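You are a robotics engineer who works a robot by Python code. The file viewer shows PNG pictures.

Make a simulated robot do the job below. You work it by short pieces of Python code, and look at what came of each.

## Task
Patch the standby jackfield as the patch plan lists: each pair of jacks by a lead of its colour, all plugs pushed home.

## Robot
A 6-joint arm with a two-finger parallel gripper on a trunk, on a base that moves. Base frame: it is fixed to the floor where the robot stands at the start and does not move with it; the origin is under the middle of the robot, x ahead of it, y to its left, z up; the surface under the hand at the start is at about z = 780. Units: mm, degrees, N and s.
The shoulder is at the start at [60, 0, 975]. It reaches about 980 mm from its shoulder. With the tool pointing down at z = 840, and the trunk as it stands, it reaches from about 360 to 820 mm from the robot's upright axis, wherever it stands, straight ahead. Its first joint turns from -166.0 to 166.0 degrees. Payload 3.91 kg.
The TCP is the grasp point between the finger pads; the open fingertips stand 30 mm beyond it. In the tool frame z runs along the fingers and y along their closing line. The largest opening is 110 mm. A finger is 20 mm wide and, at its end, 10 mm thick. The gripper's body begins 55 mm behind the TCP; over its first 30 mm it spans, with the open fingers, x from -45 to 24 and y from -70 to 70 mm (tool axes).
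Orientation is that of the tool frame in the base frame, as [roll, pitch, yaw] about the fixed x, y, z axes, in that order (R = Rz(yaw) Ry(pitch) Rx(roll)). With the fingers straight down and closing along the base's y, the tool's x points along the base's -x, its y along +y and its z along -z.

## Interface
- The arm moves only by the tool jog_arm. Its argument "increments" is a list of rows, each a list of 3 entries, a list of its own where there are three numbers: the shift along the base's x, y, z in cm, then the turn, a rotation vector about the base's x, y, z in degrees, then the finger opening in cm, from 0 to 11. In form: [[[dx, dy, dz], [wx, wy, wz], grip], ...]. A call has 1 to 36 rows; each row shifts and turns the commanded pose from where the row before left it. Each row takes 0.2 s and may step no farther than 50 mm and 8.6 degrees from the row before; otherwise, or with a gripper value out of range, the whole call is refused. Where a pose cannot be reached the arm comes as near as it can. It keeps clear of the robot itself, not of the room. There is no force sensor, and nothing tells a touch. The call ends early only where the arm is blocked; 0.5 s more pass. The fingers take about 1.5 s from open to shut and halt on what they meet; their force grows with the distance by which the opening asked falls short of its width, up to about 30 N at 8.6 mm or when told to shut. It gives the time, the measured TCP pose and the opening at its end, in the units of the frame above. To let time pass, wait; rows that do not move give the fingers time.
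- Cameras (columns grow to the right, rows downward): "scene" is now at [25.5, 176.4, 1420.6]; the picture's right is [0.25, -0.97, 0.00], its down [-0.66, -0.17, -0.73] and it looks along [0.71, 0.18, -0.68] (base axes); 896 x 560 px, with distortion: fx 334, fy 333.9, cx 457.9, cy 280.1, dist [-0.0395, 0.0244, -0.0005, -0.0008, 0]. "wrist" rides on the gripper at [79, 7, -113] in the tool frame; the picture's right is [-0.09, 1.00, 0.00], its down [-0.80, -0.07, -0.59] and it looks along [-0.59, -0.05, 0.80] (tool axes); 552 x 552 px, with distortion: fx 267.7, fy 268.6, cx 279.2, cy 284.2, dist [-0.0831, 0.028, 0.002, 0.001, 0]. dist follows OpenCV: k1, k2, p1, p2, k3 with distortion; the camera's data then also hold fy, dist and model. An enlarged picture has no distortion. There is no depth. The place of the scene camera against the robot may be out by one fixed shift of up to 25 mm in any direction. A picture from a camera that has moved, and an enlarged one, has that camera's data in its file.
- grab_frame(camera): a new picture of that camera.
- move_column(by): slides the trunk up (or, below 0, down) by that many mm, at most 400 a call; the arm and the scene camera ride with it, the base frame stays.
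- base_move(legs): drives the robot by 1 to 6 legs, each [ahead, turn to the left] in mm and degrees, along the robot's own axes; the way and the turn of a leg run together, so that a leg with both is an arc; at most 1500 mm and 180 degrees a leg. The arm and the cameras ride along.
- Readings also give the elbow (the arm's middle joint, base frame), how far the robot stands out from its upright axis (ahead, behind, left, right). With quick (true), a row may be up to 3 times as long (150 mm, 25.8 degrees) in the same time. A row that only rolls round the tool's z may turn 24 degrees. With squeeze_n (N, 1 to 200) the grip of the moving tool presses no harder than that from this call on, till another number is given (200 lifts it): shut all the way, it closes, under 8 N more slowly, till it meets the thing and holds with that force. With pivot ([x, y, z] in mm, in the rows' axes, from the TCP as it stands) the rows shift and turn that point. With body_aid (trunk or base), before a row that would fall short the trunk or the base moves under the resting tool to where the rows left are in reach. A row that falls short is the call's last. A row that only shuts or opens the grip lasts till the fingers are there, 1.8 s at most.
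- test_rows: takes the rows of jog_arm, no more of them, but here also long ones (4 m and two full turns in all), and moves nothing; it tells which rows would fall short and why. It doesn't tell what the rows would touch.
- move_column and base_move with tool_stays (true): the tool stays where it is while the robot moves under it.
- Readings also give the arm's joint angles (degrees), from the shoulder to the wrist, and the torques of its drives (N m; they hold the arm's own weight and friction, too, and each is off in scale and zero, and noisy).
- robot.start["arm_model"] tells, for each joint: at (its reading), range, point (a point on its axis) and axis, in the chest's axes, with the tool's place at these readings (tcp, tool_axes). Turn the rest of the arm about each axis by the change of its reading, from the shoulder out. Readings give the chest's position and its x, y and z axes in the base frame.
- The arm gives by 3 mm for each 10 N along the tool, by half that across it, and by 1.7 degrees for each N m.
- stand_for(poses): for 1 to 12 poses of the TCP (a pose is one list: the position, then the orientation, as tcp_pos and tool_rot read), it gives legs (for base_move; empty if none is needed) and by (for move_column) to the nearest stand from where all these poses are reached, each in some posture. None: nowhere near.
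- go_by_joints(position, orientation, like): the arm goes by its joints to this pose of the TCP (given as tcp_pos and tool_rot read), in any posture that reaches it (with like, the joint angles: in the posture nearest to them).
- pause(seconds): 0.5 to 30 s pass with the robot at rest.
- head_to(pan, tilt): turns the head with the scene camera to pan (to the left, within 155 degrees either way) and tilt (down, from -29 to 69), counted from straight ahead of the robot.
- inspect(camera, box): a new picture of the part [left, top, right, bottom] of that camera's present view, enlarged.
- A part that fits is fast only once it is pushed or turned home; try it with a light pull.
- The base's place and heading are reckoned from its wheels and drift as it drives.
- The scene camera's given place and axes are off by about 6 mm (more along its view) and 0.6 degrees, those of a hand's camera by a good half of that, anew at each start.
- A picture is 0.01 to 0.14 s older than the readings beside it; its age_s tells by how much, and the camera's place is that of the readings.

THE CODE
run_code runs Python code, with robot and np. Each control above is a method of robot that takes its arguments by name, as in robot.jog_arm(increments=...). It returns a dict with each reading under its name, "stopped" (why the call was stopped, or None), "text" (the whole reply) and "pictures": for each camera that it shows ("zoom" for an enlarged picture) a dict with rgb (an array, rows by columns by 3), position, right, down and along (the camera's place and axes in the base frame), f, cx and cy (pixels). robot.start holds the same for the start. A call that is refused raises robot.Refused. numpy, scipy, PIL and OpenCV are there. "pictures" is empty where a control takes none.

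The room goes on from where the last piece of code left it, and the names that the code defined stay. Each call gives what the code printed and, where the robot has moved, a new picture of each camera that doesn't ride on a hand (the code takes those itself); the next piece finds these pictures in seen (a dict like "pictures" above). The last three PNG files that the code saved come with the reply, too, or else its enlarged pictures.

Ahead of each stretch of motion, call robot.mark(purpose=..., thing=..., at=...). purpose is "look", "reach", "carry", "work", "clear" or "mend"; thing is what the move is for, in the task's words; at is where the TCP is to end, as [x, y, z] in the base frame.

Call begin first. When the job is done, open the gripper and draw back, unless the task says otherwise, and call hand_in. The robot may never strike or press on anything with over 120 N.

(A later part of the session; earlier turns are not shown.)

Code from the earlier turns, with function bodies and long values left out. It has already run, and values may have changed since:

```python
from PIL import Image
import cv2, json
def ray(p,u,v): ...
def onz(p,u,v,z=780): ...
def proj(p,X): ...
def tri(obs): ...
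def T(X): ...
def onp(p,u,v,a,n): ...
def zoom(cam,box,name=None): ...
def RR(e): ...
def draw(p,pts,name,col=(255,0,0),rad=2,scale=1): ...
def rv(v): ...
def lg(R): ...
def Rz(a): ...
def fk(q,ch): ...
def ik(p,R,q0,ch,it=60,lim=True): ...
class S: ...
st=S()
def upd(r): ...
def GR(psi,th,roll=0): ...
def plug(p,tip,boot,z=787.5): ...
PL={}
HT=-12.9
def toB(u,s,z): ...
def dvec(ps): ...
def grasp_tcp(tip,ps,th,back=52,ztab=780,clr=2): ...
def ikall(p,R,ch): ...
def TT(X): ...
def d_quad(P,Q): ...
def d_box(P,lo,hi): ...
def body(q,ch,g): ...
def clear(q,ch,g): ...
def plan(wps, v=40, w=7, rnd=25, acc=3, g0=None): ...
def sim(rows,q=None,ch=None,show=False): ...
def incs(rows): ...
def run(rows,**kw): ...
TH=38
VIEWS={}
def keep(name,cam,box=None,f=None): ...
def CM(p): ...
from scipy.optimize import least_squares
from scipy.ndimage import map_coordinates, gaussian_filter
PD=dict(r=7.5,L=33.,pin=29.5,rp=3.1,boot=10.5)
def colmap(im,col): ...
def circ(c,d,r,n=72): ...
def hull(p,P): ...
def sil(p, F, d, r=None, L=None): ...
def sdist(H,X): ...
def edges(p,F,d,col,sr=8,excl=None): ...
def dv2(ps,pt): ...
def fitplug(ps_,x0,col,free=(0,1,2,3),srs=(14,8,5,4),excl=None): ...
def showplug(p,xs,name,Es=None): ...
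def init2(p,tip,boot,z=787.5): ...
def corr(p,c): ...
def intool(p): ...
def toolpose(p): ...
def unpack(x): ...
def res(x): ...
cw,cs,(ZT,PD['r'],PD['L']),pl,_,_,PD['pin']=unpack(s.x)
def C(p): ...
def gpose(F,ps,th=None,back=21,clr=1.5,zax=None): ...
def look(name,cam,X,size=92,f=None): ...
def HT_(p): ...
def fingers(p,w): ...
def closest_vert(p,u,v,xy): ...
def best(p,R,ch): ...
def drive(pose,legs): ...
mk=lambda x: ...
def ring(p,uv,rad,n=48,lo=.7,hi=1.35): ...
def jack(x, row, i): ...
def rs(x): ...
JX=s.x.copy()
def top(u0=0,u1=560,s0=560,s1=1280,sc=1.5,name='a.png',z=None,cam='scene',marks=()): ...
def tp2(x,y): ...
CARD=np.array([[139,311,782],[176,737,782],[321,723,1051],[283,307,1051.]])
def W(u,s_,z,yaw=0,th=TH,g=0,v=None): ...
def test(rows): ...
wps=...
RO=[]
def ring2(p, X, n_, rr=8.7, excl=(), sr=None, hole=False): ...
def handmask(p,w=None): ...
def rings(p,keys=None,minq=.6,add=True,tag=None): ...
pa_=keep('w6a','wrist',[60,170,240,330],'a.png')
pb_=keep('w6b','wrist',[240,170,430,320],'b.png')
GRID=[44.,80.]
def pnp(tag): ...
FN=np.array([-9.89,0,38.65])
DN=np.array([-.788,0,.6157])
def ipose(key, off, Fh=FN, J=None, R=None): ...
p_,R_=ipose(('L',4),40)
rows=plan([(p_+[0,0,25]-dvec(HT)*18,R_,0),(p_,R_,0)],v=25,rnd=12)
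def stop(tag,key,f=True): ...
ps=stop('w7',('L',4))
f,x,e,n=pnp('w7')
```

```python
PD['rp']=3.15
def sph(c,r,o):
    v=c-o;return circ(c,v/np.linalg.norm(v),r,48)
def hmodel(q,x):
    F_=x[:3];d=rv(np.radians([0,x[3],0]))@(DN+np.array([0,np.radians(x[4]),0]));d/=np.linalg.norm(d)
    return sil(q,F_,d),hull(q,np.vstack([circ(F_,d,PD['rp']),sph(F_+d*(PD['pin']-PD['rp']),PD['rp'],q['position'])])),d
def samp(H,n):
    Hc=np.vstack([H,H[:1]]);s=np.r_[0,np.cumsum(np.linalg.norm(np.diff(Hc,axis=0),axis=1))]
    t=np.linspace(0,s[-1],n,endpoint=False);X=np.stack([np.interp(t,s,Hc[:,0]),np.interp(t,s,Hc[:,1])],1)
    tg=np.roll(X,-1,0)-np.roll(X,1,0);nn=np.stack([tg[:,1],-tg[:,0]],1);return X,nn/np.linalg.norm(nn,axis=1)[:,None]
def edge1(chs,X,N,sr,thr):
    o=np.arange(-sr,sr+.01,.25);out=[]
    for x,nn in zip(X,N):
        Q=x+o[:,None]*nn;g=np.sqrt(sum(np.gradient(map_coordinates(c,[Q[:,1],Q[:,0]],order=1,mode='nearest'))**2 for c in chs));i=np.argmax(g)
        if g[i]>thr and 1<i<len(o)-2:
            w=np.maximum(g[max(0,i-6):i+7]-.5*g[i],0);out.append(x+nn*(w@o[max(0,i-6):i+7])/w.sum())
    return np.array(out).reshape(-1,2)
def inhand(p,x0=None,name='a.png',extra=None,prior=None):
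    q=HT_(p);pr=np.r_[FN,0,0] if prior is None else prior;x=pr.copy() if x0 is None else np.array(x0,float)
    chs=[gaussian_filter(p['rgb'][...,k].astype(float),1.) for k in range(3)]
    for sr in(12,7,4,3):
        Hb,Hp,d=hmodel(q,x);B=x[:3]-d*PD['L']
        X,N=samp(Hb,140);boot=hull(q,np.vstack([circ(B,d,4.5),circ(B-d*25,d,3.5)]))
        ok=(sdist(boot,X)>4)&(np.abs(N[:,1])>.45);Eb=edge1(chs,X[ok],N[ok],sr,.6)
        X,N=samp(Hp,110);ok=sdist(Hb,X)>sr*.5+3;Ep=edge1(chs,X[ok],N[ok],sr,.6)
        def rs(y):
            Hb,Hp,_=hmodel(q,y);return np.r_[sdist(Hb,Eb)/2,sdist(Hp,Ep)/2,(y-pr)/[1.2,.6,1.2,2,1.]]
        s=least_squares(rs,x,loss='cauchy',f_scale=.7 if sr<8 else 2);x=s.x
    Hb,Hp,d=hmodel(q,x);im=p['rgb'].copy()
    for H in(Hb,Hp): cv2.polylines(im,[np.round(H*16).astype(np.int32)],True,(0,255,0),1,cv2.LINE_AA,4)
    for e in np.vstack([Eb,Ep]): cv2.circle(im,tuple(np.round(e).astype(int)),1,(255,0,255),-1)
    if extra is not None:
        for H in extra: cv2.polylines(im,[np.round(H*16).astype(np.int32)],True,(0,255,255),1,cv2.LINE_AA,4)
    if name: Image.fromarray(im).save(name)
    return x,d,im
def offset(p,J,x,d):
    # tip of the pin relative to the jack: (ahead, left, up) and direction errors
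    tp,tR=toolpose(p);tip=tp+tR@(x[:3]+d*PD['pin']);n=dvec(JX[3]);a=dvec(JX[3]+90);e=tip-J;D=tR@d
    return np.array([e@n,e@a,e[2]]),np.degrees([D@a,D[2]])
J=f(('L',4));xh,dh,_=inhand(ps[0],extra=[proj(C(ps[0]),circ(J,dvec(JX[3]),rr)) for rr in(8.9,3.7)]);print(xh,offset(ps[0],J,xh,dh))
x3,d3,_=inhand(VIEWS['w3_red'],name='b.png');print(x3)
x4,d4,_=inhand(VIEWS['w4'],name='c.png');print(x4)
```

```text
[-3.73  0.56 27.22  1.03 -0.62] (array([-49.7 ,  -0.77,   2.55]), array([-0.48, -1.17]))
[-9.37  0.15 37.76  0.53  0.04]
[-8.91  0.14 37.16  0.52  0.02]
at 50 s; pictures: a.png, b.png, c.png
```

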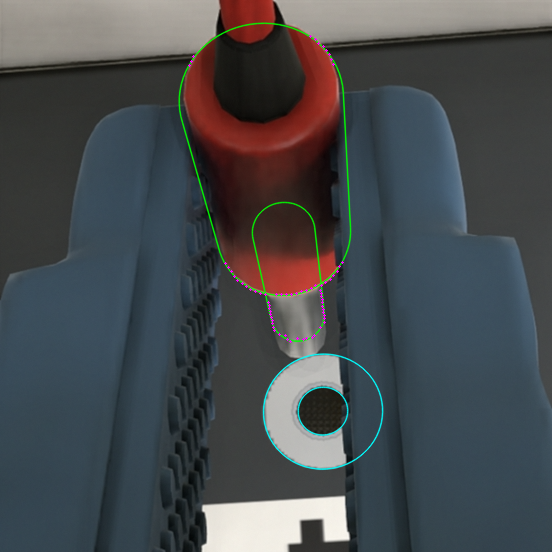

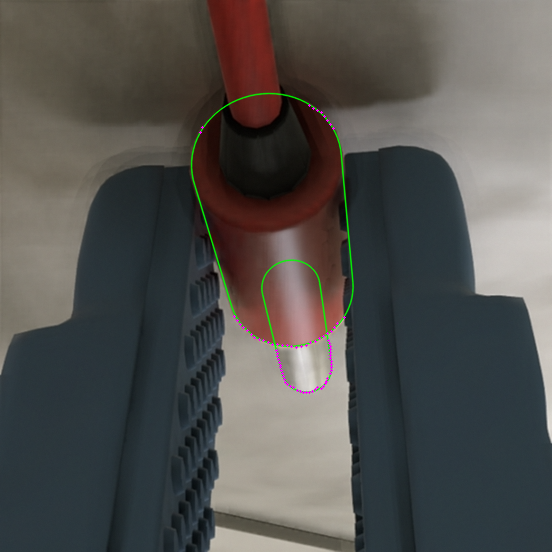

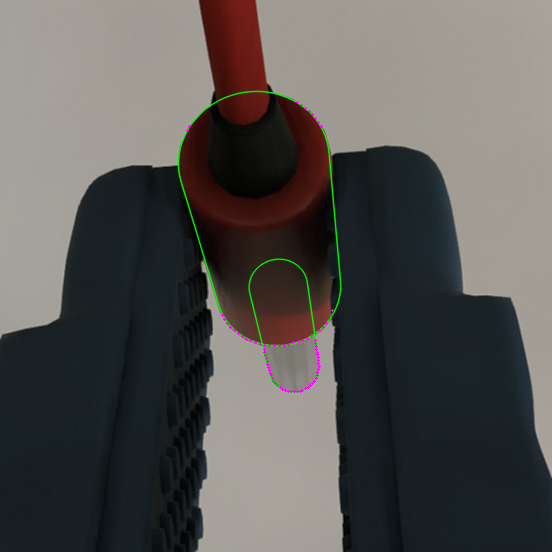

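```python
CN=FN-DN*19.6   # contact centre in the tool frame
def hm2(q,y):
    d=rv(np.radians([0,y[3],0]))@(DN+np.array([0,np.radians(y[4]),0]));d/=np.linalg.norm(d)
    F_=CN+y[0]*DN+np.array([0,y[1],0])+y[2]*np.array([-.6157,0,-.788])+19.6*d
    return np.r_[F_,y[3],y[4]]
def inhand(p,name='a.png',extra=None,y0=None,pit=np.arange(-10,10.1,1)):
    q=HT_(p);chs=[gaussian_filter(p['rgb'][...,k].astype(float),1.) for k in range(3)]
    G=[np.gradient(gaussian_filter(c,1.5)) for c in chs]
    def pts(y,sr):
        x=hm2(q,y);Hb,Hp,d=hmodel(q,x);B=x[:3]-d*PD['L']
        X,N=samp(Hb,140);boot=hull(q,np.vstack([circ(B,d,4.5),circ(B-d*25,d,3.5)]));ok=(sdist(boot,X)>4)&(np.abs(N[:,1])>.45)
        X2,N2=samp(Hp,110);ok2=sdist(Hb,X2)>sr*.5+3
        return X[ok],N[ok],X2[ok2],N2[ok2]
    def score(y):
        a,na,b,nb=pts(y,4);o=0
        up=na[:,1]<0;tipm=nb[:,1]>.5
        for X,N in((a[up],na[up]),(a[~up],na[~up]),(b[tipm],nb[tipm]),(b[~tipm],nb[~tipm])):
            if len(X):
                g=np.sqrt(sum((map_coordinates(gy,X.T[::-1],order=1)*N[:,1]+map_coordinates(gx,X.T[::-1],order=1)*N[:,0])**2 for gy,gx in G));o+=np.sqrt(np.minimum(g,12)).mean()
        return o
    if y0 is None:
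        cand=[np.array([-.8,.1,h,t,0]) for t in pit for h in np.arange(-1.6,2.1,.4)];y=max(cand,key=score)
    else: y=np.array(y0,float)
    for sr in(7,4,3):
        a,na,b,nb=pts(y,sr);Eb=edge1(chs,a,na,sr,.6);Ep=edge1(chs,b,nb,sr,.6)
        def rs(y):
            Hb,Hp,_=hmodel(q,hm2(q,y));return np.r_[sdist(Hb,Eb)/2.5,sdist(Hp,Ep)/2.5]
        def rs2(y):
            r_=rs(y);return np.r_[np.sign(r_)*np.sqrt(np.log1p(r_**2*2)/2),(y-[-.8,.1,0,0,0])/[.8,.6,1.5,6,1.]]
        y=least_squares(rs2,y).x
    x=hm2(q,y);Hb,Hp,d=hmodel(q,x);im=p['rgb'].copy()
    for H in(Hb,Hp): cv2.polylines(im,[np.round(H*16).astype(np.int32)],True,(0,255,0),1,cv2.LINE_AA,4)
    for e in np.vstack([Eb,Ep]): cv2.circle(im,tuple(np.round(e).astype(int)),1,(255,0,255),-1)
    for H in extra or []: cv2.polylines(im,[np.round(H*16).astype(np.int32)],True,(0,255,255),1,cv2.LINE_AA,4)
    if name: Image.fromarray(im).save(name)
    st.y=y;return x,d,y
print(inhand(VIEWS['w4'],None)[2],inhand(VIEWS['w6b'],'b.png')[2])
xh,dh,y=inhand(ps[0],extra=[proj(C(ps[0]),circ(J,dvec(JX[3]),rr)) for rr in(8.9,3.7)]);print(y,offset(ps[0],J,xh,dh))
```

```text
[-1.19  0.11  0.52  0.42  0.01] [-0.89  0.17  0.62 -3.75 -0.27]
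[-1.34  0.23  0.26 -4.31 -0.2 ] (array([-39.28,  -0.93,   1.88]), array([-0.06,  4.16]))
at 50 s; pictures: b.png, a.png
```

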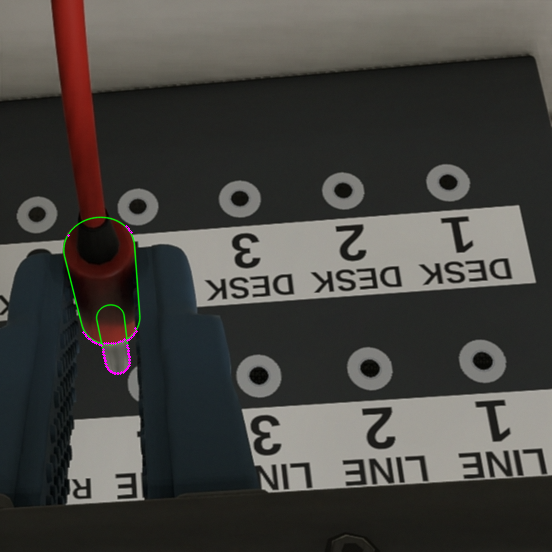

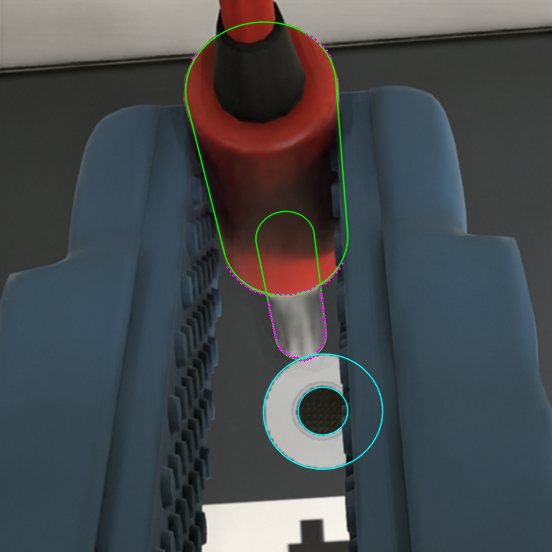

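```python
def aim(p,J,x,d,off,side=0,up=0):
    tp,tR=toolpose(p);n=dvec(JX[3]);D=tR@d;ax=np.cross(D,n);dR=rv(ax);R2=dR@tR
    p2=J-n*off+dvec(JX[3]+90)*side+np.array([0,0,up])-R2@(x[:3]+d*PD['pin'])
    return st.cp+(p2-tp),dR@st.cR
def check(tag,key,y0=None):
    ps=stop(tag,key,False);f,x,e,n=pnp(tag);J=f(key)
    ex=[proj(C(ps[0]),circ(J,dvec(JX[3]),rr)) for rr in(8.9,3.7)]
    xh,dh,y=inhand(ps[0],'_t.png',extra=ex,y0=y0);o=offset(ps[0],J,xh,dh)
    Image.fromarray(np.hstack([ps[0]['rgb'],np.array(Image.open('_t.png'))])).save('a.png');import os;os.remove('_t.png')
    print('pnp',x,round(e,2),n,'hand',y,'tip off',o[0],'dir',o[1]);st.m=(ps[0],J,xh,dh);st.ps=ps;return o
p2,R2=aim(ps[0],J,xh,dh,4);p1=aim(ps[0],J,xh,dh,18)[0]
rows=plan([(p1,R2,0),(p2,R2,0)],v=14,w=3,rnd=4);sim(rows);r=run(rows)
check('w8',('L',4),y0=st.y);
```

```text
rows 6 ikerr 0.0 maxdq [1.06 0.72 2.26 7.27 0.51 8.15] lim [124.3   85.88  31.6   84.4   90.7   58.9 ] min|j6| 23.2
  end q [-36.45  32.12 107.86 -60.02  23.25  90.73]  clear card,jf_f,jf_b,tab_f,tab_b,wall [ 52.1   38.55  56.66  52.01  95.62 303.55]
t 51.1 tcp [805.9 727.  862.5] err [-0.07 -1.11 -1.54] [-0.12, -0.14, -0.01] w 12.3 q [-36.3  32.1 108.1 -60.9  23.1  91.6] chz 974.6
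pnp [-2.4   0.72  1.63  0.12 -0.03 -0.06] 0.24 5 hand [-1.48  0.12  0.26 -4.23 -0.27] tip off [-4.61 -0.11 -0.09] dir [-0.25  0.22]
at 51 s; pictures: scene, a.png
```

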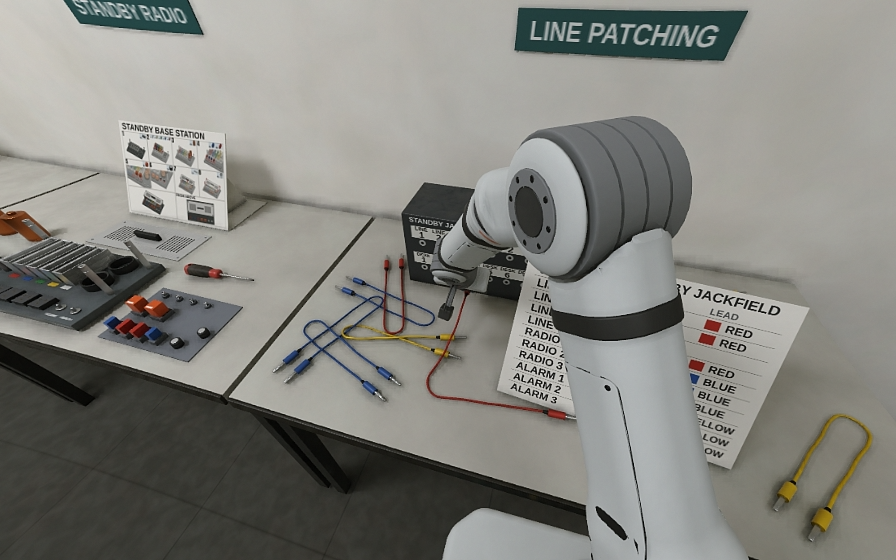

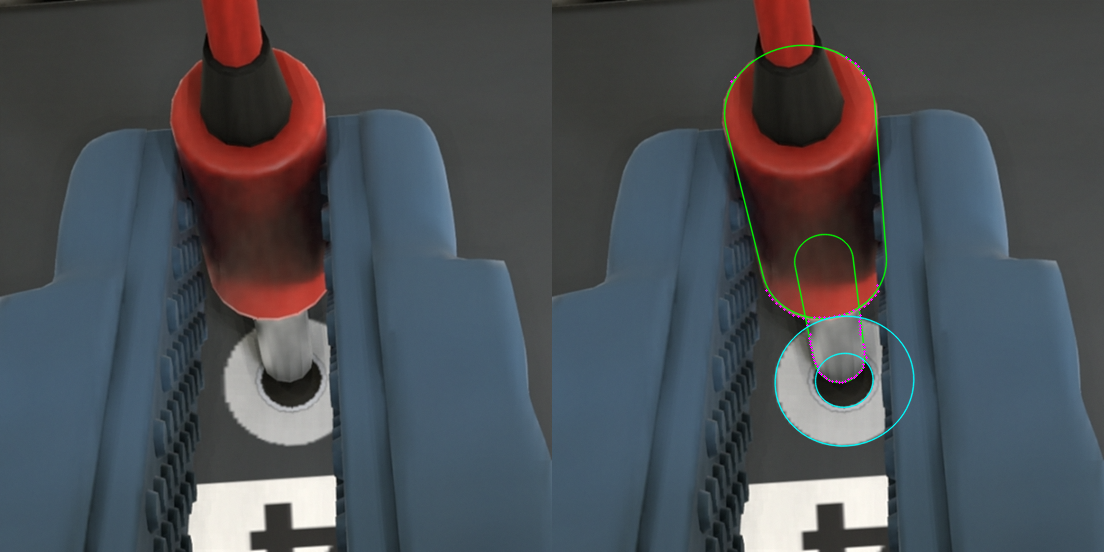

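```python
robot.mark(purpose='work',thing='push red plug into DESK 4',at=aim(*st.m,-PD['pin'])[0].tolist())
tq0=np.array(st.r['joint torques'])
p2,R2=aim(*st.m,-PD['pin']-2);rows=plan([(p2,R2,0)],v=7,acc=1.5);r=run(rows);print(len(rows),np.array(r['joint torques'])-tq0)
check('w9',('L',4),y0=st.y);look('s9','scene',jack(JX,'L',4),60,'b.png');
```

```text
!! t: 52.7
tcp_pos: [834.8, 720.0, 865.7]
tool_rot: [-179.8, 32.9, 167.2]
grip_width: 12.3
joint angles: [-34.1, 34.8, 0.0, 102.3, -51.5, 23.8, 79.9]
joint torques: [8.18, -30.43, 0.51, -11.86, -1.68, -0.88, -0.01]
elbow: [469.0, 642.1, 1281.5]
joints allow a turn about the tool's z of: [90.0, -250.0]
trunk travel left (down, up): [-400.0, 210.0]
robot x, y, heading: [169.4, 548.3, -11.6]
stands out: [640.0, 260.0, 357.0, 263.0]
chest position: [169.3, 552.2, 975.3]
chest axes: [[0.9795, -0.2015, 0.0022], [0.2015, 0.9795, 0.0], [-0.0022, 0.0005, 1.0]]
head pan, tilt: [14.5, 43.0]
7 [ 9.06 -1.09  0.04 -5.29 -1.26 -0.97 -0.05]
pnp [-1.63  0.99  2.88  0.07 -0.01 -0.1 ] 0.64 6 hand [-0.89  0.31  0.36 -5.4  -0.84] tip off [25.97 -0.22  1.99] dir [-0.86  0.2 ]
at 53 s; pictures: scene, a.png, b.png
```

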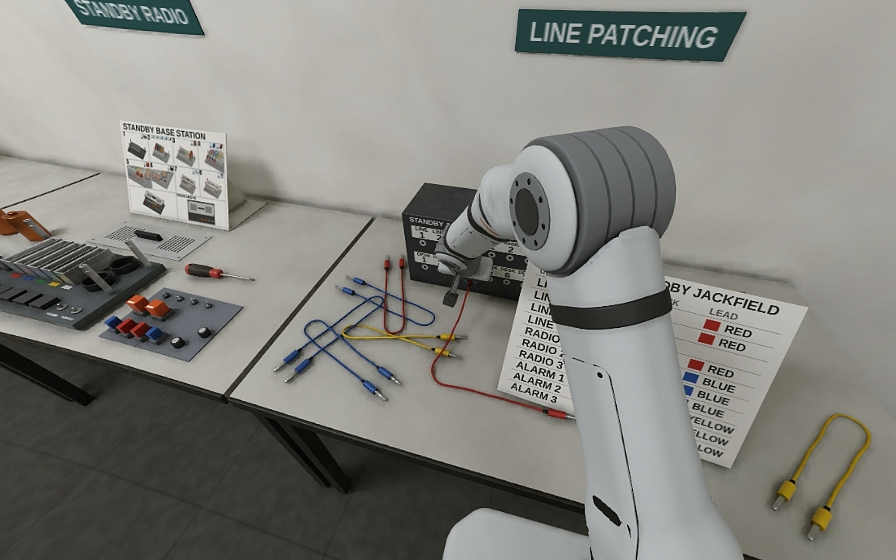

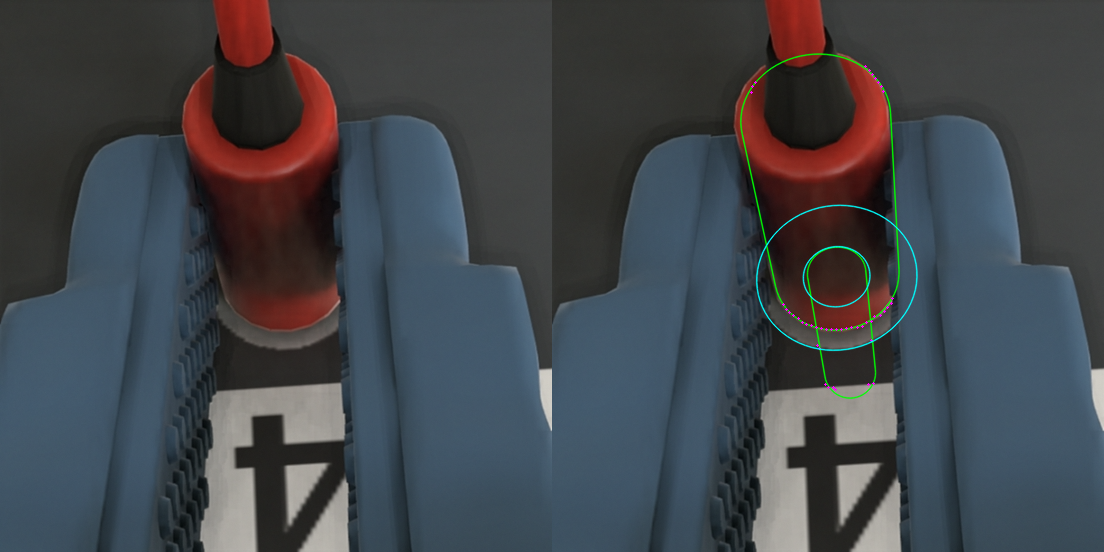

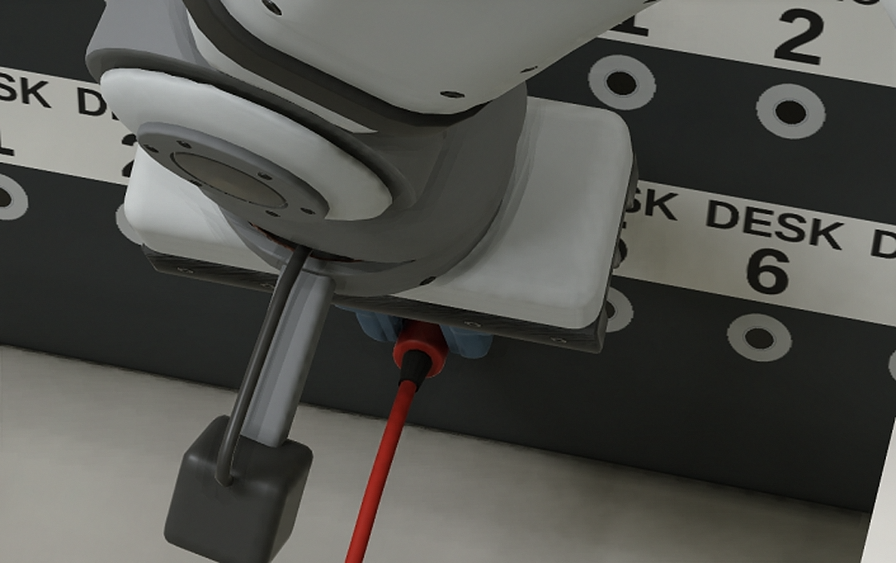

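```python
def ba(tags,scene=True):
    ob=[o for o in RO if o[3] in tags]
    def rs(x):
        J_=x[:6];out=[];vn=x[9:].reshape(-1,6);c=np.r_[cw[:3],cw[3:]+x[6:9]]
        for p,k,uv,t in ob: out.append((proj(corr(corr(p,vn[tags.index(t)]),c),jack(J_,*k))[0]-uv)*1000/p['f']/.3)
        return np.r_[np.concatenate(out),(vn[:,:3]/.7).ravel(),(vn[:,3:]/.1).ravel(),x[6:9]/.12]
    s=least_squares(rs,np.r_[JX,np.zeros(3+6*len(tags))],loss='soft_l1');sd=np.sqrt(np.diag(np.linalg.inv(s.jac.T@s.jac)))
    print(s.x[:9],sd[:9],T(s.x[:3]),np.sqrt(np.mean(s.fun**2)));print(s.x[9:].reshape(-1,6));return s.x
xb=ba(['w6','w7','w8','w9'])
for t in('w6a','w7c','w8c','w9c'):
    p=VIEWS[t];tp,tR=toolpose(p);print(t,T(tp),T(p['tcp']),T(p['cp']),T(fk(p['q'],p['ch'])[0]),np.degrees(lg(tR@p['cR'].T)))
```

```text
[894.42 840.78 840.36 -13.08  43.36  78.63  -0.07   0.01  -0.13] [1.64 0.88 0.91 0.14 0.3  0.54 0.1  0.12 0.07] [437.47 985.39 840.36] 0.4829402109879851
[[ 1.07 -0.18 -0.46 -0.02 -0.04 -0.09]
 [-0.65  1.01  0.18 -0.06 -0.04 -0.  ]
 [ 0.26  0.21  0.48 -0.02  0.03 -0.01]
 [-0.41 -1.12 -0.15  0.05  0.07  0.02]]
w6a [278.73 847.06 962.51] [277.6  847.01 961.8 ] [278.03 848.08 962.  ] [279.01 845.8  961.76] [ 0.01  0.16 -0.13]
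w7c [339.97 855.35 860.43] [341.67 853.99 861.9 ] [339.48 855.07 861.58] [341.08 853.06 860.59] [-0.05  0.16  0.14]
w8c [375.6  855.08 863.44] [376.59 854.7  862.5 ] [376.41 855.8  864.04] [376.64 853.76 863.7 ] [-0.04 -0.15 -0.04]
w9c [406.84 855.74 866.88] [406.32 854.33 865.7 ] [413.69 855.52 864.37] [405.54 854.76 866.04] [-0.    0.84 -0.33]
at 53 s; pictures: none, as the robot has not moved
```

```python
JX[4:6]=[43.05,78.07];JX[:3]=xb[:3]
for it in range(2):
    f,x,e,n=pnp('w7');JX[:3]=f(('L',1))+[0,0,f(('L',5))[2]-f(('L',1))[2]]
print(JX,T(JX[:3]))
for t in('w6','w7','w8','w9'):
    f,x,e,n=pnp(t);print(t,x,round(e,2),T(f(('L',4))))
    if t in('w7','w8','w9'):
        p=VIEWS[t+'c'];y=np.array([-1.3,.15,.3,-4.3 if t!='w9' else -4.9,-.2]);xx=hm2(None,y);dd=hmodel(HT_(p),xx)[2];print('   ',offset(p,f(('L',4)),xx,dd))
n=dvec(JX[3])
robot.mark(purpose='clear',thing='red plug in DESK 4',at=(st.cp-n*70+[0,0,70]).tolist())
pb_=st.cp-n*6
rows=[(st.cp-n*3.5,st.cR,0),(pb_,st.cR,0),(pb_,st.cR,2.6)]
r=run(rows);print(r['joint torques'])
p=look('w10','wrist',st.p+st.R@(FN+DN*10),92,'a.png')
```

```text
[892.4  841.27 839.32 -13.11  43.05  78.07] [435.39 985.41 839.32]
w6 [-0.09 -1.55  1.61  0.24  0.05  0.01] 0.19 [435.18 854.72 841.1 ]
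w7 [ 0.    0.   -0.    0.13 -0.03  0.  ] 0.22 [434.94 856.25 839.42]
    (array([-34.29,  -1.15,   0.55]), array([-0.05,  4.15]))
w8 [-0.17 -1.19  1.12  0.12 -0.03 -0.06] 0.24 [435.08 855.05 840.53]
    (array([-0.32, -0.19, -1.59]), array([-0.18,  0.3 ]))
w9 [ 1.27 -1.06  2.48  0.07 -0.01 -0.1 ] 0.64 [436.49 855.5  841.85]
    (array([28.99, -0.01, -0.17]), array([-0.23, -0.3 ]))
t 53.9 tcp [837.1 720.2 864.2] err [ 0.7  -0.68 -0.17] [0.0, 0.02, -0.3] w 26.2 q [-34.2  34.8 102.6 -54.   23.4  82.5] chz 975.0
[-1.06, -31.14, 0.31, -6.27, -0.37, -0.06, 0.03]
at 54 s; pictures: scene, a.png
```

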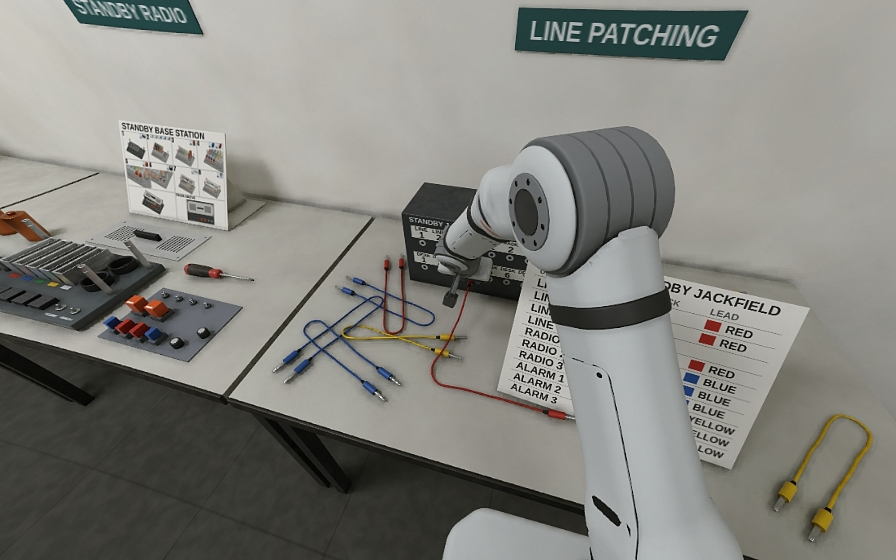

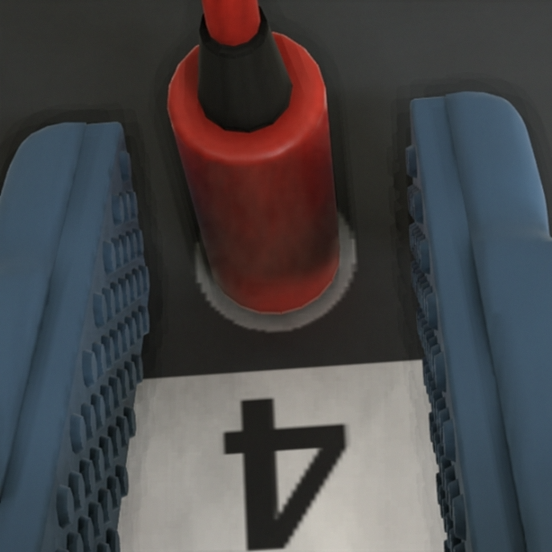

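```python
JF=[[435,546,780],[595,1031,997]]
p=C(VIEWS['t3'])
for k,t,b in(('y1',(453,430),(513,337)),('y2',(556,521),(613,416))):
    x,E,m=fitplug([p],init2(p,t,b,ZT+6.7),'y',free=(0,1,3));PL[k]=x;print(k,T(x[:3]),x[3]-HT,m)
def jpath(q0,q1,n=12,ch=None,g=None):
    return [(*fk(q0+(q1-q0)*t,ch or st.ch)[:2],g) for t in np.arange(1,n+1)/n]
x=PL['y2']
for th in(38,33):
  for dy in(0,-3,3):
    gp,gR=gpose(x[:3],x[3]+dy,th);print(th,dy,best(gp,gR,st.ch),best(gp+[0,0,60],gR,st.ch))
```

```text
y1 [109.89 251.53 788.47] 139.29408387644764 0.19689750767956898
y2 [ 82.47 219.29 788.47] 139.3654406106621 0.1912382556973384
38 0 [ 52.37  41.92 101.13  -6.65  74.58 173.49] [ 52.37  35.98 100.46  -6.49  81.15 172.71]
38 -3 [ 53.22  42.05 100.85  -5.28  74.87 174.8 ] [ 53.22  36.13 100.17  -5.15  81.44 174.19]
38 3 [ 51.52  41.76 101.48  -8.02  74.23 172.18] [ 51.52  35.8  100.8   -7.82  80.8  171.24]
33 0 [ 52.7   39.11 104.61  -6.27  68.93 173.16] [ 52.7   33.12 103.67  -6.03  75.82 172.38]
33 -3 [ 53.48  39.23 104.36  -4.97  69.19 174.55] [ 53.49  33.25 103.42  -4.79  76.09 173.93]
33 3 [ 51.92  38.97 104.92  -7.56  68.61 171.79] [ 51.93  32.95 103.98  -7.27  75.5  170.84]
at 54 s; pictures: none, as the robot has not moved
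```

```python
def gpose(F,ps,th=None,back=21,clr=1.5,zax=None,dy=0,roll=0):
    th=th or TH;R=GR(ps+dy,th,roll);c=np.array(F,float)-dvec(ps)*(back-1.4);c[2]=(ZT if zax is None else zax-PD['r'])+clr+abs(np.radians(roll))*16
    return c-dvec(ps+dy)*1.4-R@np.array([10,0,30.]),R
for dy,ro in((0,3),(0,-3),(5,3),(5,-3),(7,0)):
    gp,gR=gpose(x[:3],x[3],dy=dy,roll=ro);print(dy,ro,best(gp,gR,st.ch))
```

```text
0 3 [ 51.33  41.69 101.5   -8.44  74.33 176.64]
0 -3 [ 53.39  42.05 100.73  -4.87  75.13 170.34]
5 3 [ 50.11  41.38 102.17 -10.85  73.59 174.4 ]
5 -3 [ 52.14  41.85 101.14  -7.26  74.67 168.03]
7 0 [ 50.64  41.55 101.93 -10.01  73.7  170.31]
at 54 s; pictures: none, as the robot has not moved
```

```python
G=dict(dy=3,roll=-2.5)
gp,gR=gpose(x[:3],x[3],**G)
wps=[(st.cp+[0,0,22]-n*12,st.cR,2.6,18),W(345,858,945,0,34,2.7,30),W(235,770,1070,-40,24,2.8),W(160,600,1100,-95,16,2.8),W(135,400,1050,-160,20,2.8),W(115,240,930,-205,33,2.8),(gp+[0,0,32],gR,2.8,25)]
rows=plan(wps,v=40,w=7.5,rnd=18);e,q=sim(rows)
if e<1 and test(rows):
    robot.mark(purpose='reach',thing='front yellow lead, first plug',at=gp.tolist())
    r=run(rows)
def fine(x,col,tag='g',free=(0,1,2,3),srs=(16,10,5,4)):
    p=look(tag,'wrist',x[:3]-dvec(x[3])*10,110);q=C(p);ex=handmask(p)[:2]
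    y,E,m=fitplug([q],x,col,free=free,srs=srs,excl=[ex]);im=showplug(q,[y],None,E);Image.fromarray(np.hstack([p['rgb'],im])).save('a.png')
    tp,tR=toolpose(p);print('plug',T(y[:3]),y[3]-HT,y[4],'shift',y-x,'m',round(m,2),len(E[0]),'track',tp-st.cp);st.err=tp-st.cp;return y
xf=fine(x,'y')
top(0,460,480,1100,name='b.png');
```

```text
rows 38 ikerr 0.0 maxdq [4.62 4.66 2.83 4.21 6.43 4.25] lim [111.53  73.32  25.28 110.    35.15   2.93] min|j6| 23.4
  end q [ 52.47  38.66 100.84  -6.5   78.19 169.07]  clear card,jf_f,jf_b,tab_f,tab_b,wall [ -4.39   7.84  25.69  34.93  77.72 277.84]
every row is in reach ... 
t 62.4 tcp [396.  147.  845.9] err [ 0.39 -0.49  0.16] [-0.01, 0.07, -0.27] w 27.4 q [ 52.6  38.8 100.5  -6.4  78.4 169.2] chz 975.1
plug [ 83.06 222.94 789.8 ] 139.27273936201178 0.0 shift [ 1.4   3.42  1.32 -0.09  0.  ] m 0.38 98 track [-0.41  0.38  0.88]
at 62 s; pictures: scene, a.png, b.png
```

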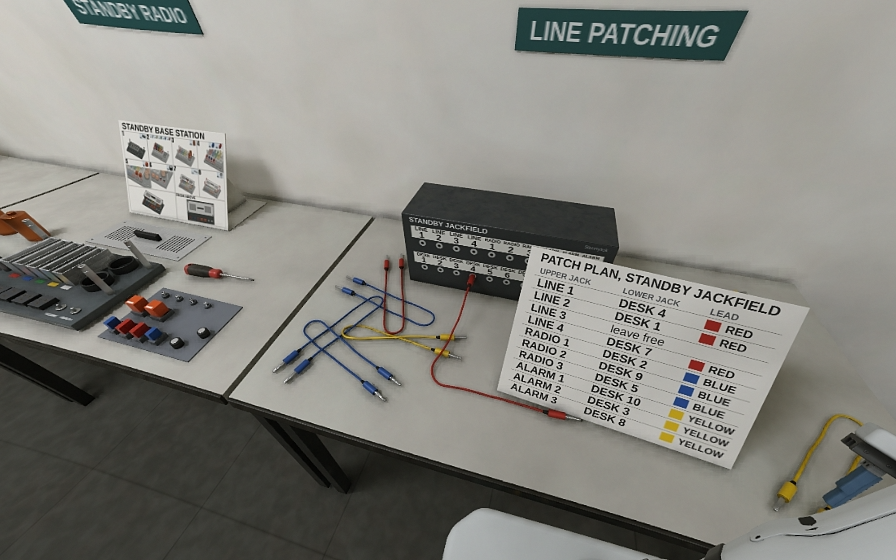

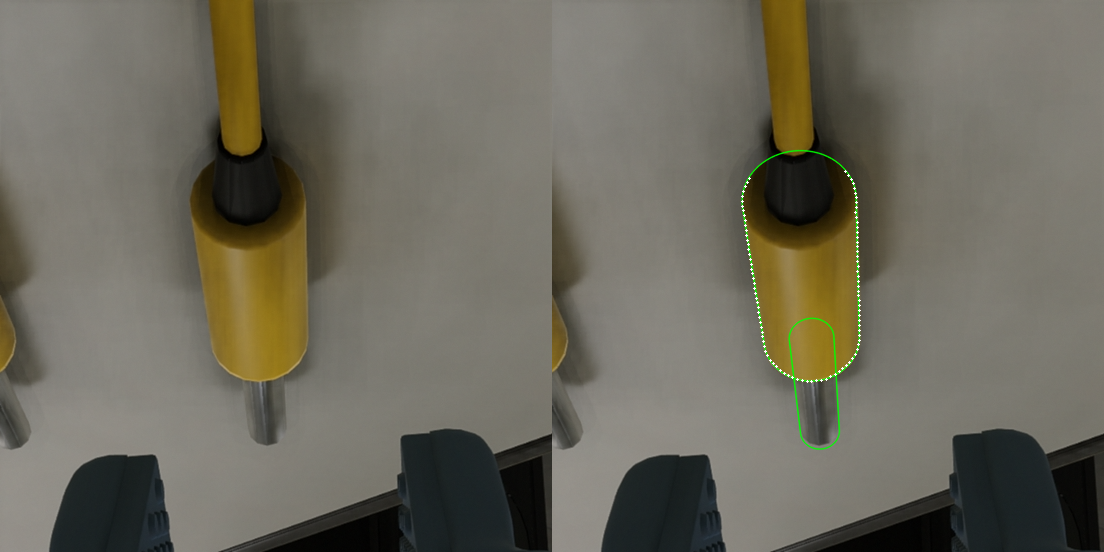

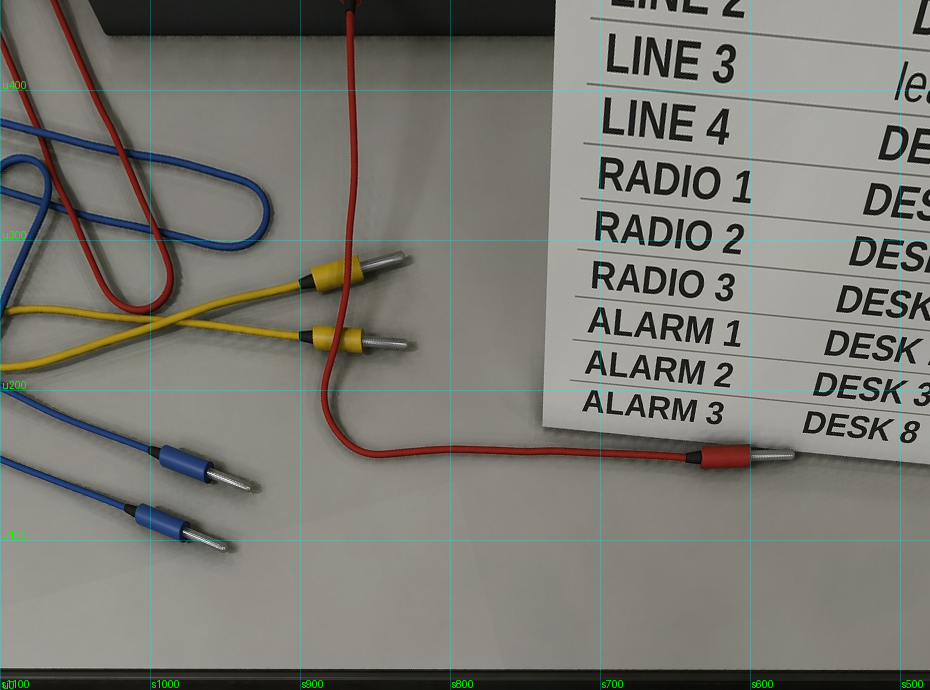

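```python
q=VIEWS['w10']['q'].copy()
for i,(p_,R_,g) in enumerate(rows):
    q,e=ik(p_,R_,q,st.ch);P,r_,nf=body(q,st.ch,g);d=d_quad(TT(P),CARD)-r_
    if d.min()<50: print(i,T(p_),round(d.min(),1),d.argmin()-nf,r_[d.argmin()],TT(P)[d.argmin()])
a=keep('t','scene',[480,230,830,480])['rgb'];b=VIEWS['s5']['rgb'];c=keep('t','scene')['rgb']
print(cv2.phaseCorrelate(b[250:440,530:720].mean(2),c[250:440,530:720].mean(2)),cv2.phaseCorrelate(b[120:230,120:230].mean(2),c[120:230,120:230].mean(2)))
def go(wps,mark=None,minc=(20,1,8,0,8,20),**kw):
    rows=plan(wps,**kw);q=st.q.copy();Cc=[];E=[];Q=[q]
    for p,R,g in rows:
        q,e=ik(p,R,q,st.ch);E.append(e);Cc.append(clear(q,st.ch,g));Q.append(q)
    Cc=np.array(Cc);Q=np.array(Q);dq=np.abs(np.diff(Q,axis=0)).max()
    print('rows',len(rows),'ikerr',round(max(E),1),'maxdq',round(dq,1),'min|j6|',round(np.abs(Q[:,4]).min(),1),'clear',Cc.min(0).round(0),'at',Cc.argmin(0),'endq',q.round(0))
    if max(E)>1 or (Cc.min(0)<minc).any() or dq>22: print('NOT RUN');return None
    if len(rows)>8 and not test(rows): print('NOT RUN');return None
    if mark: robot.mark(purpose=mark[0],thing=mark[1],at=[float(v) for v in mark[2]])
    return run(rows)
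```

```text
5 [320.48 838.43 972.9 ] 35.1 0 0.0 [ 318.65  767.1  1042.61]
6 [300.9  822.77 995.15] 35.8 0 0.0 [ 292.28  751.34 1064.24]
7 [ 281.32  807.11 1017.4 ] 44.4 -15 0.0 [293.22 776.49 995.33]
8 [ 261.74  791.44 1039.64] 40.7 -15 0.0 [ 269.07  759.8  1016.95]
27 [ 131.28  370.19 1027.6 ] 34.7 30 32.0 [ 259.22  388.22 1109.63]
28 [ 128.14  345.08 1008.78] 12.6 30 32.0 [ 260.22  347.01 1086.07]
29 [125.   319.96 989.95] -4.4 30 32.0 [ 259.04  305.43 1062.37]
30 [121.86 294.85 971.12] 15.2 30 32.0 [ 255.65  263.75 1038.6 ]
32 [115.83 247.54 933.95] 46.7 15 0.0 [188.85 292.45 967.93]
33 [113.59 233.96 916.1 ] 49.0 15 0.0 [190.12 273.33 949.2 ]
((0.03941811158937014, 0.025392972021251126), 0.9597015900703317) ((-0.01635336909620122, -0.04696049664086388), 0.9949451481928294)
at 62 s; pictures: 122_zoom.png
```

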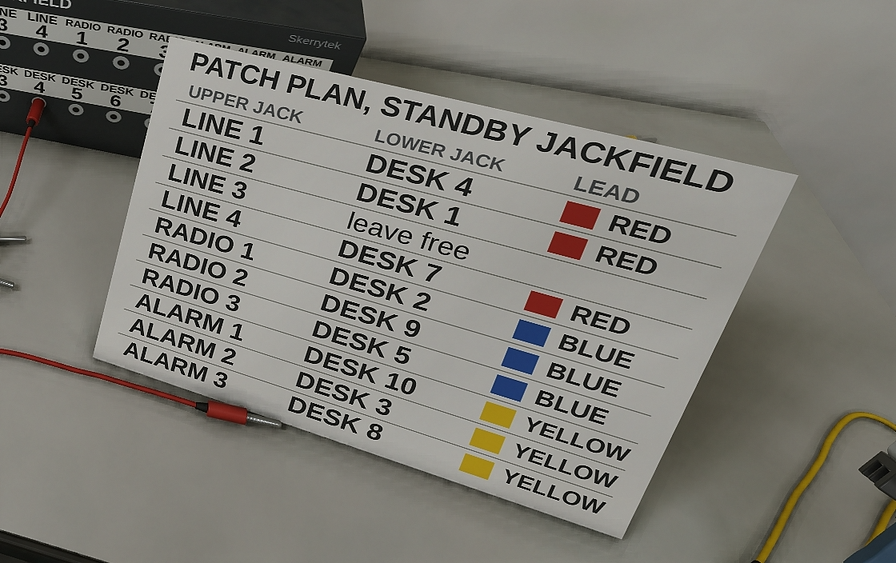

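```python
def grab(xf,G={},g=2.6,th=None,clr=1.5):
    gp,gR=gpose(xf[:3],xf[3],th=th,zax=xf[2]-.4,clr=clr,**G)
    rows=plan([(gp-st.err,gR,g)],v=14);rows+=[(rows[-1][0],rows[-1][1],0.0)]
    r=run(rows);print('tq',r['joint torques'])
    p=look('h','wrist',st.p+st.R@(FN+DN*10),92);xh,dh,y=inhand(p,'b.png',pit=np.arange(-4,4.1,1));print('hand',y)
    Image.fromarray(np.hstack([p['rgb'],np.array(Image.open('b.png'))])).save('b.png')
grab(xf,G)
```

```text
t 64.4 tcp [398.4 149.6 814.2] err [ 1.02 -0.91  0.44] [-0.01, 0.07, -0.08] w 12.7 q [ 52.2  41.9 101.   -6.4  74.9 169.8] chz 975.0
tq [-0.59, -30.92, 0.25, -5.12, -0.14, 0.91, -0.01]
hand [-0.66  0.09  0.32  1.41  0.18]
at 64 s; pictures: scene, b.png
```

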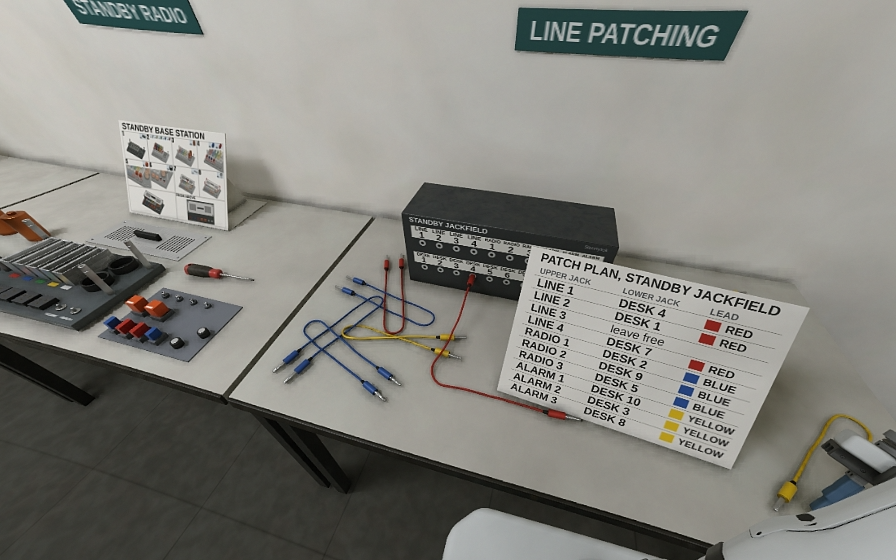

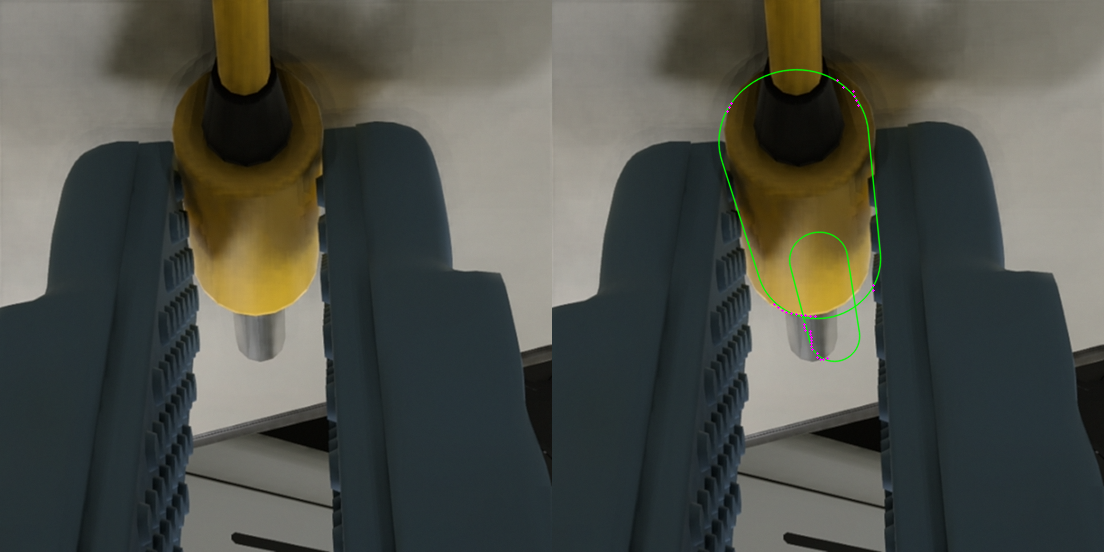

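```python
wps=[(st.cp+[0,0,40],st.cR,0,25),W(125,180,960,-200,30),W(140,170,1130,-150,22),W(160,190,1270,-90,14),W(170,230,1350,-55,12,0,26),W(170,400,1365,-38,10,0,26),W(160,630,1335,-25,8,0,22)]
r=go(wps,('carry','yellow lead to DESK 3',toB(408,899,863)),v=40,w=7.5,rnd=20,acc=4)
```

```text
rows 46 ikerr 0.0 maxdq 8.3 min|j6| 74.9 clear [ 72. 403. 386.  12.  54. 406.] at [ 0 45  9  0  0  8] endq [-19. -11.  81.  -6. 104.  43.]
every row is in reach ... 
t 74.8 tcp [ 545.2  556.  1335.6] err [ 0.55 -0.4   0.6 ] [0.06, 0.08, -0.3] w 12.7 q [-18.1 -11.   80.6  -5.7 104.6  43. ] chz 975.0
at 75 s; pictures: scene
```

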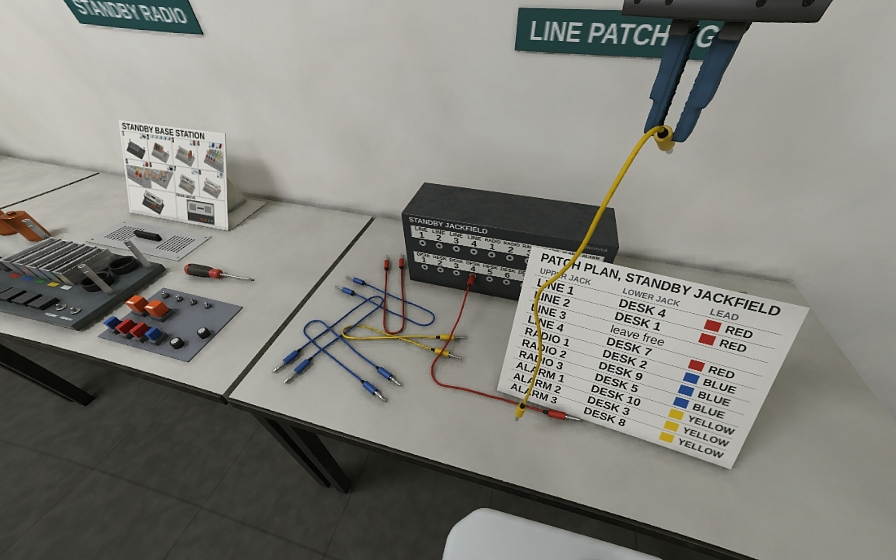

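```python
p=keep('t','scene',[470,370,580,440],'a.png');w=keep('tw','wrist',None,'b.png')
```

```text
at 78 s; pictures: a.png, b.png
```

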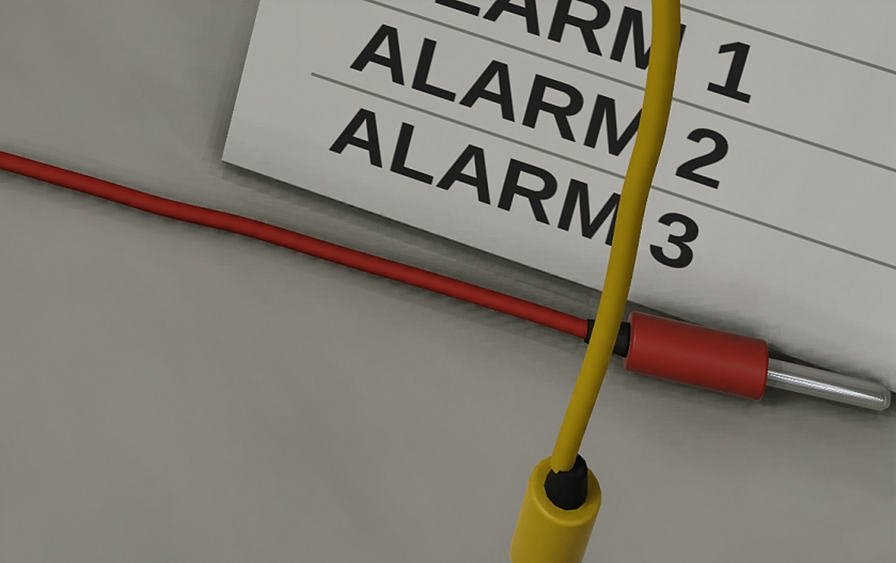

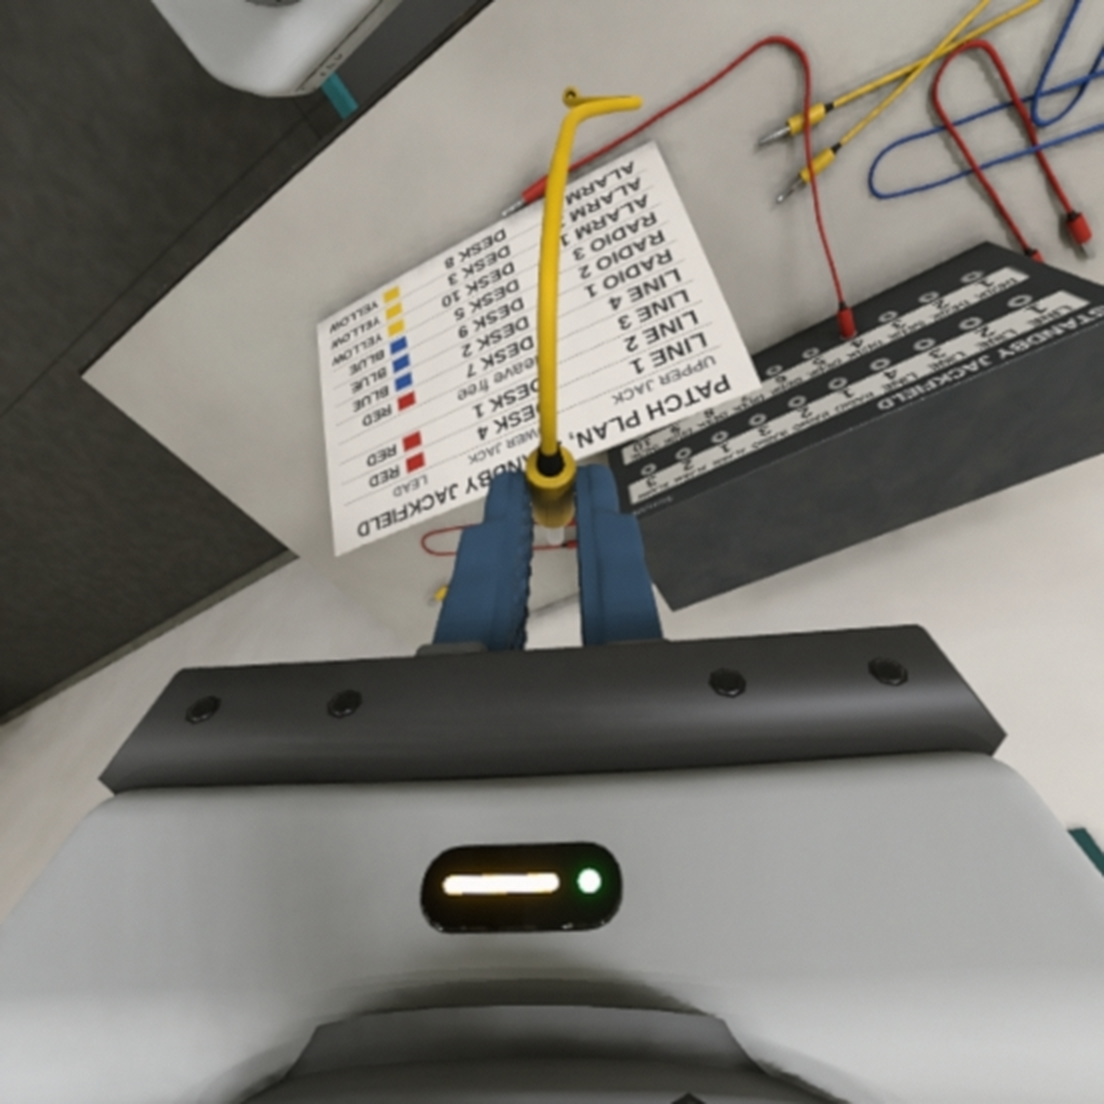

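```python
print(T(onz(C(w),285,48,880)),T(onz(C(w),286,57,1200)),T(onz(C(w),319,51,1090)),T(onz(C(p),565,465,890)))
out=[]
for i in range(8):
    f_=C(keep('t','scene'));m=colmap(f_['rgb'],'y')>.13;m[:385]=0;m[460:]=0;m[:,:460]=0;m[:,620:]=0;v,u=np.nonzero(m);k=v>v.max()-8
    out.append(T(onz(f_,u[k].mean(),v[k].mean(),855)))
print(np.array(out)[:,:2].round(0).tolist())
```

```text
[ 98.64 684.76 880.  ] [  92.68  678.17 1200.  ] [ 110.96  710.12 1090.  ] [ 71.61 658.23 890.  ]
[[71.0, 659.0], [82.0, 669.0], [93.0, 674.0], [112.0, 648.0], [114.0, 644.0], [108.0, 649.0], [91.0, 661.0], [81.0, 655.0]]
at 81 s; pictures: none, as the robot has not moved
```

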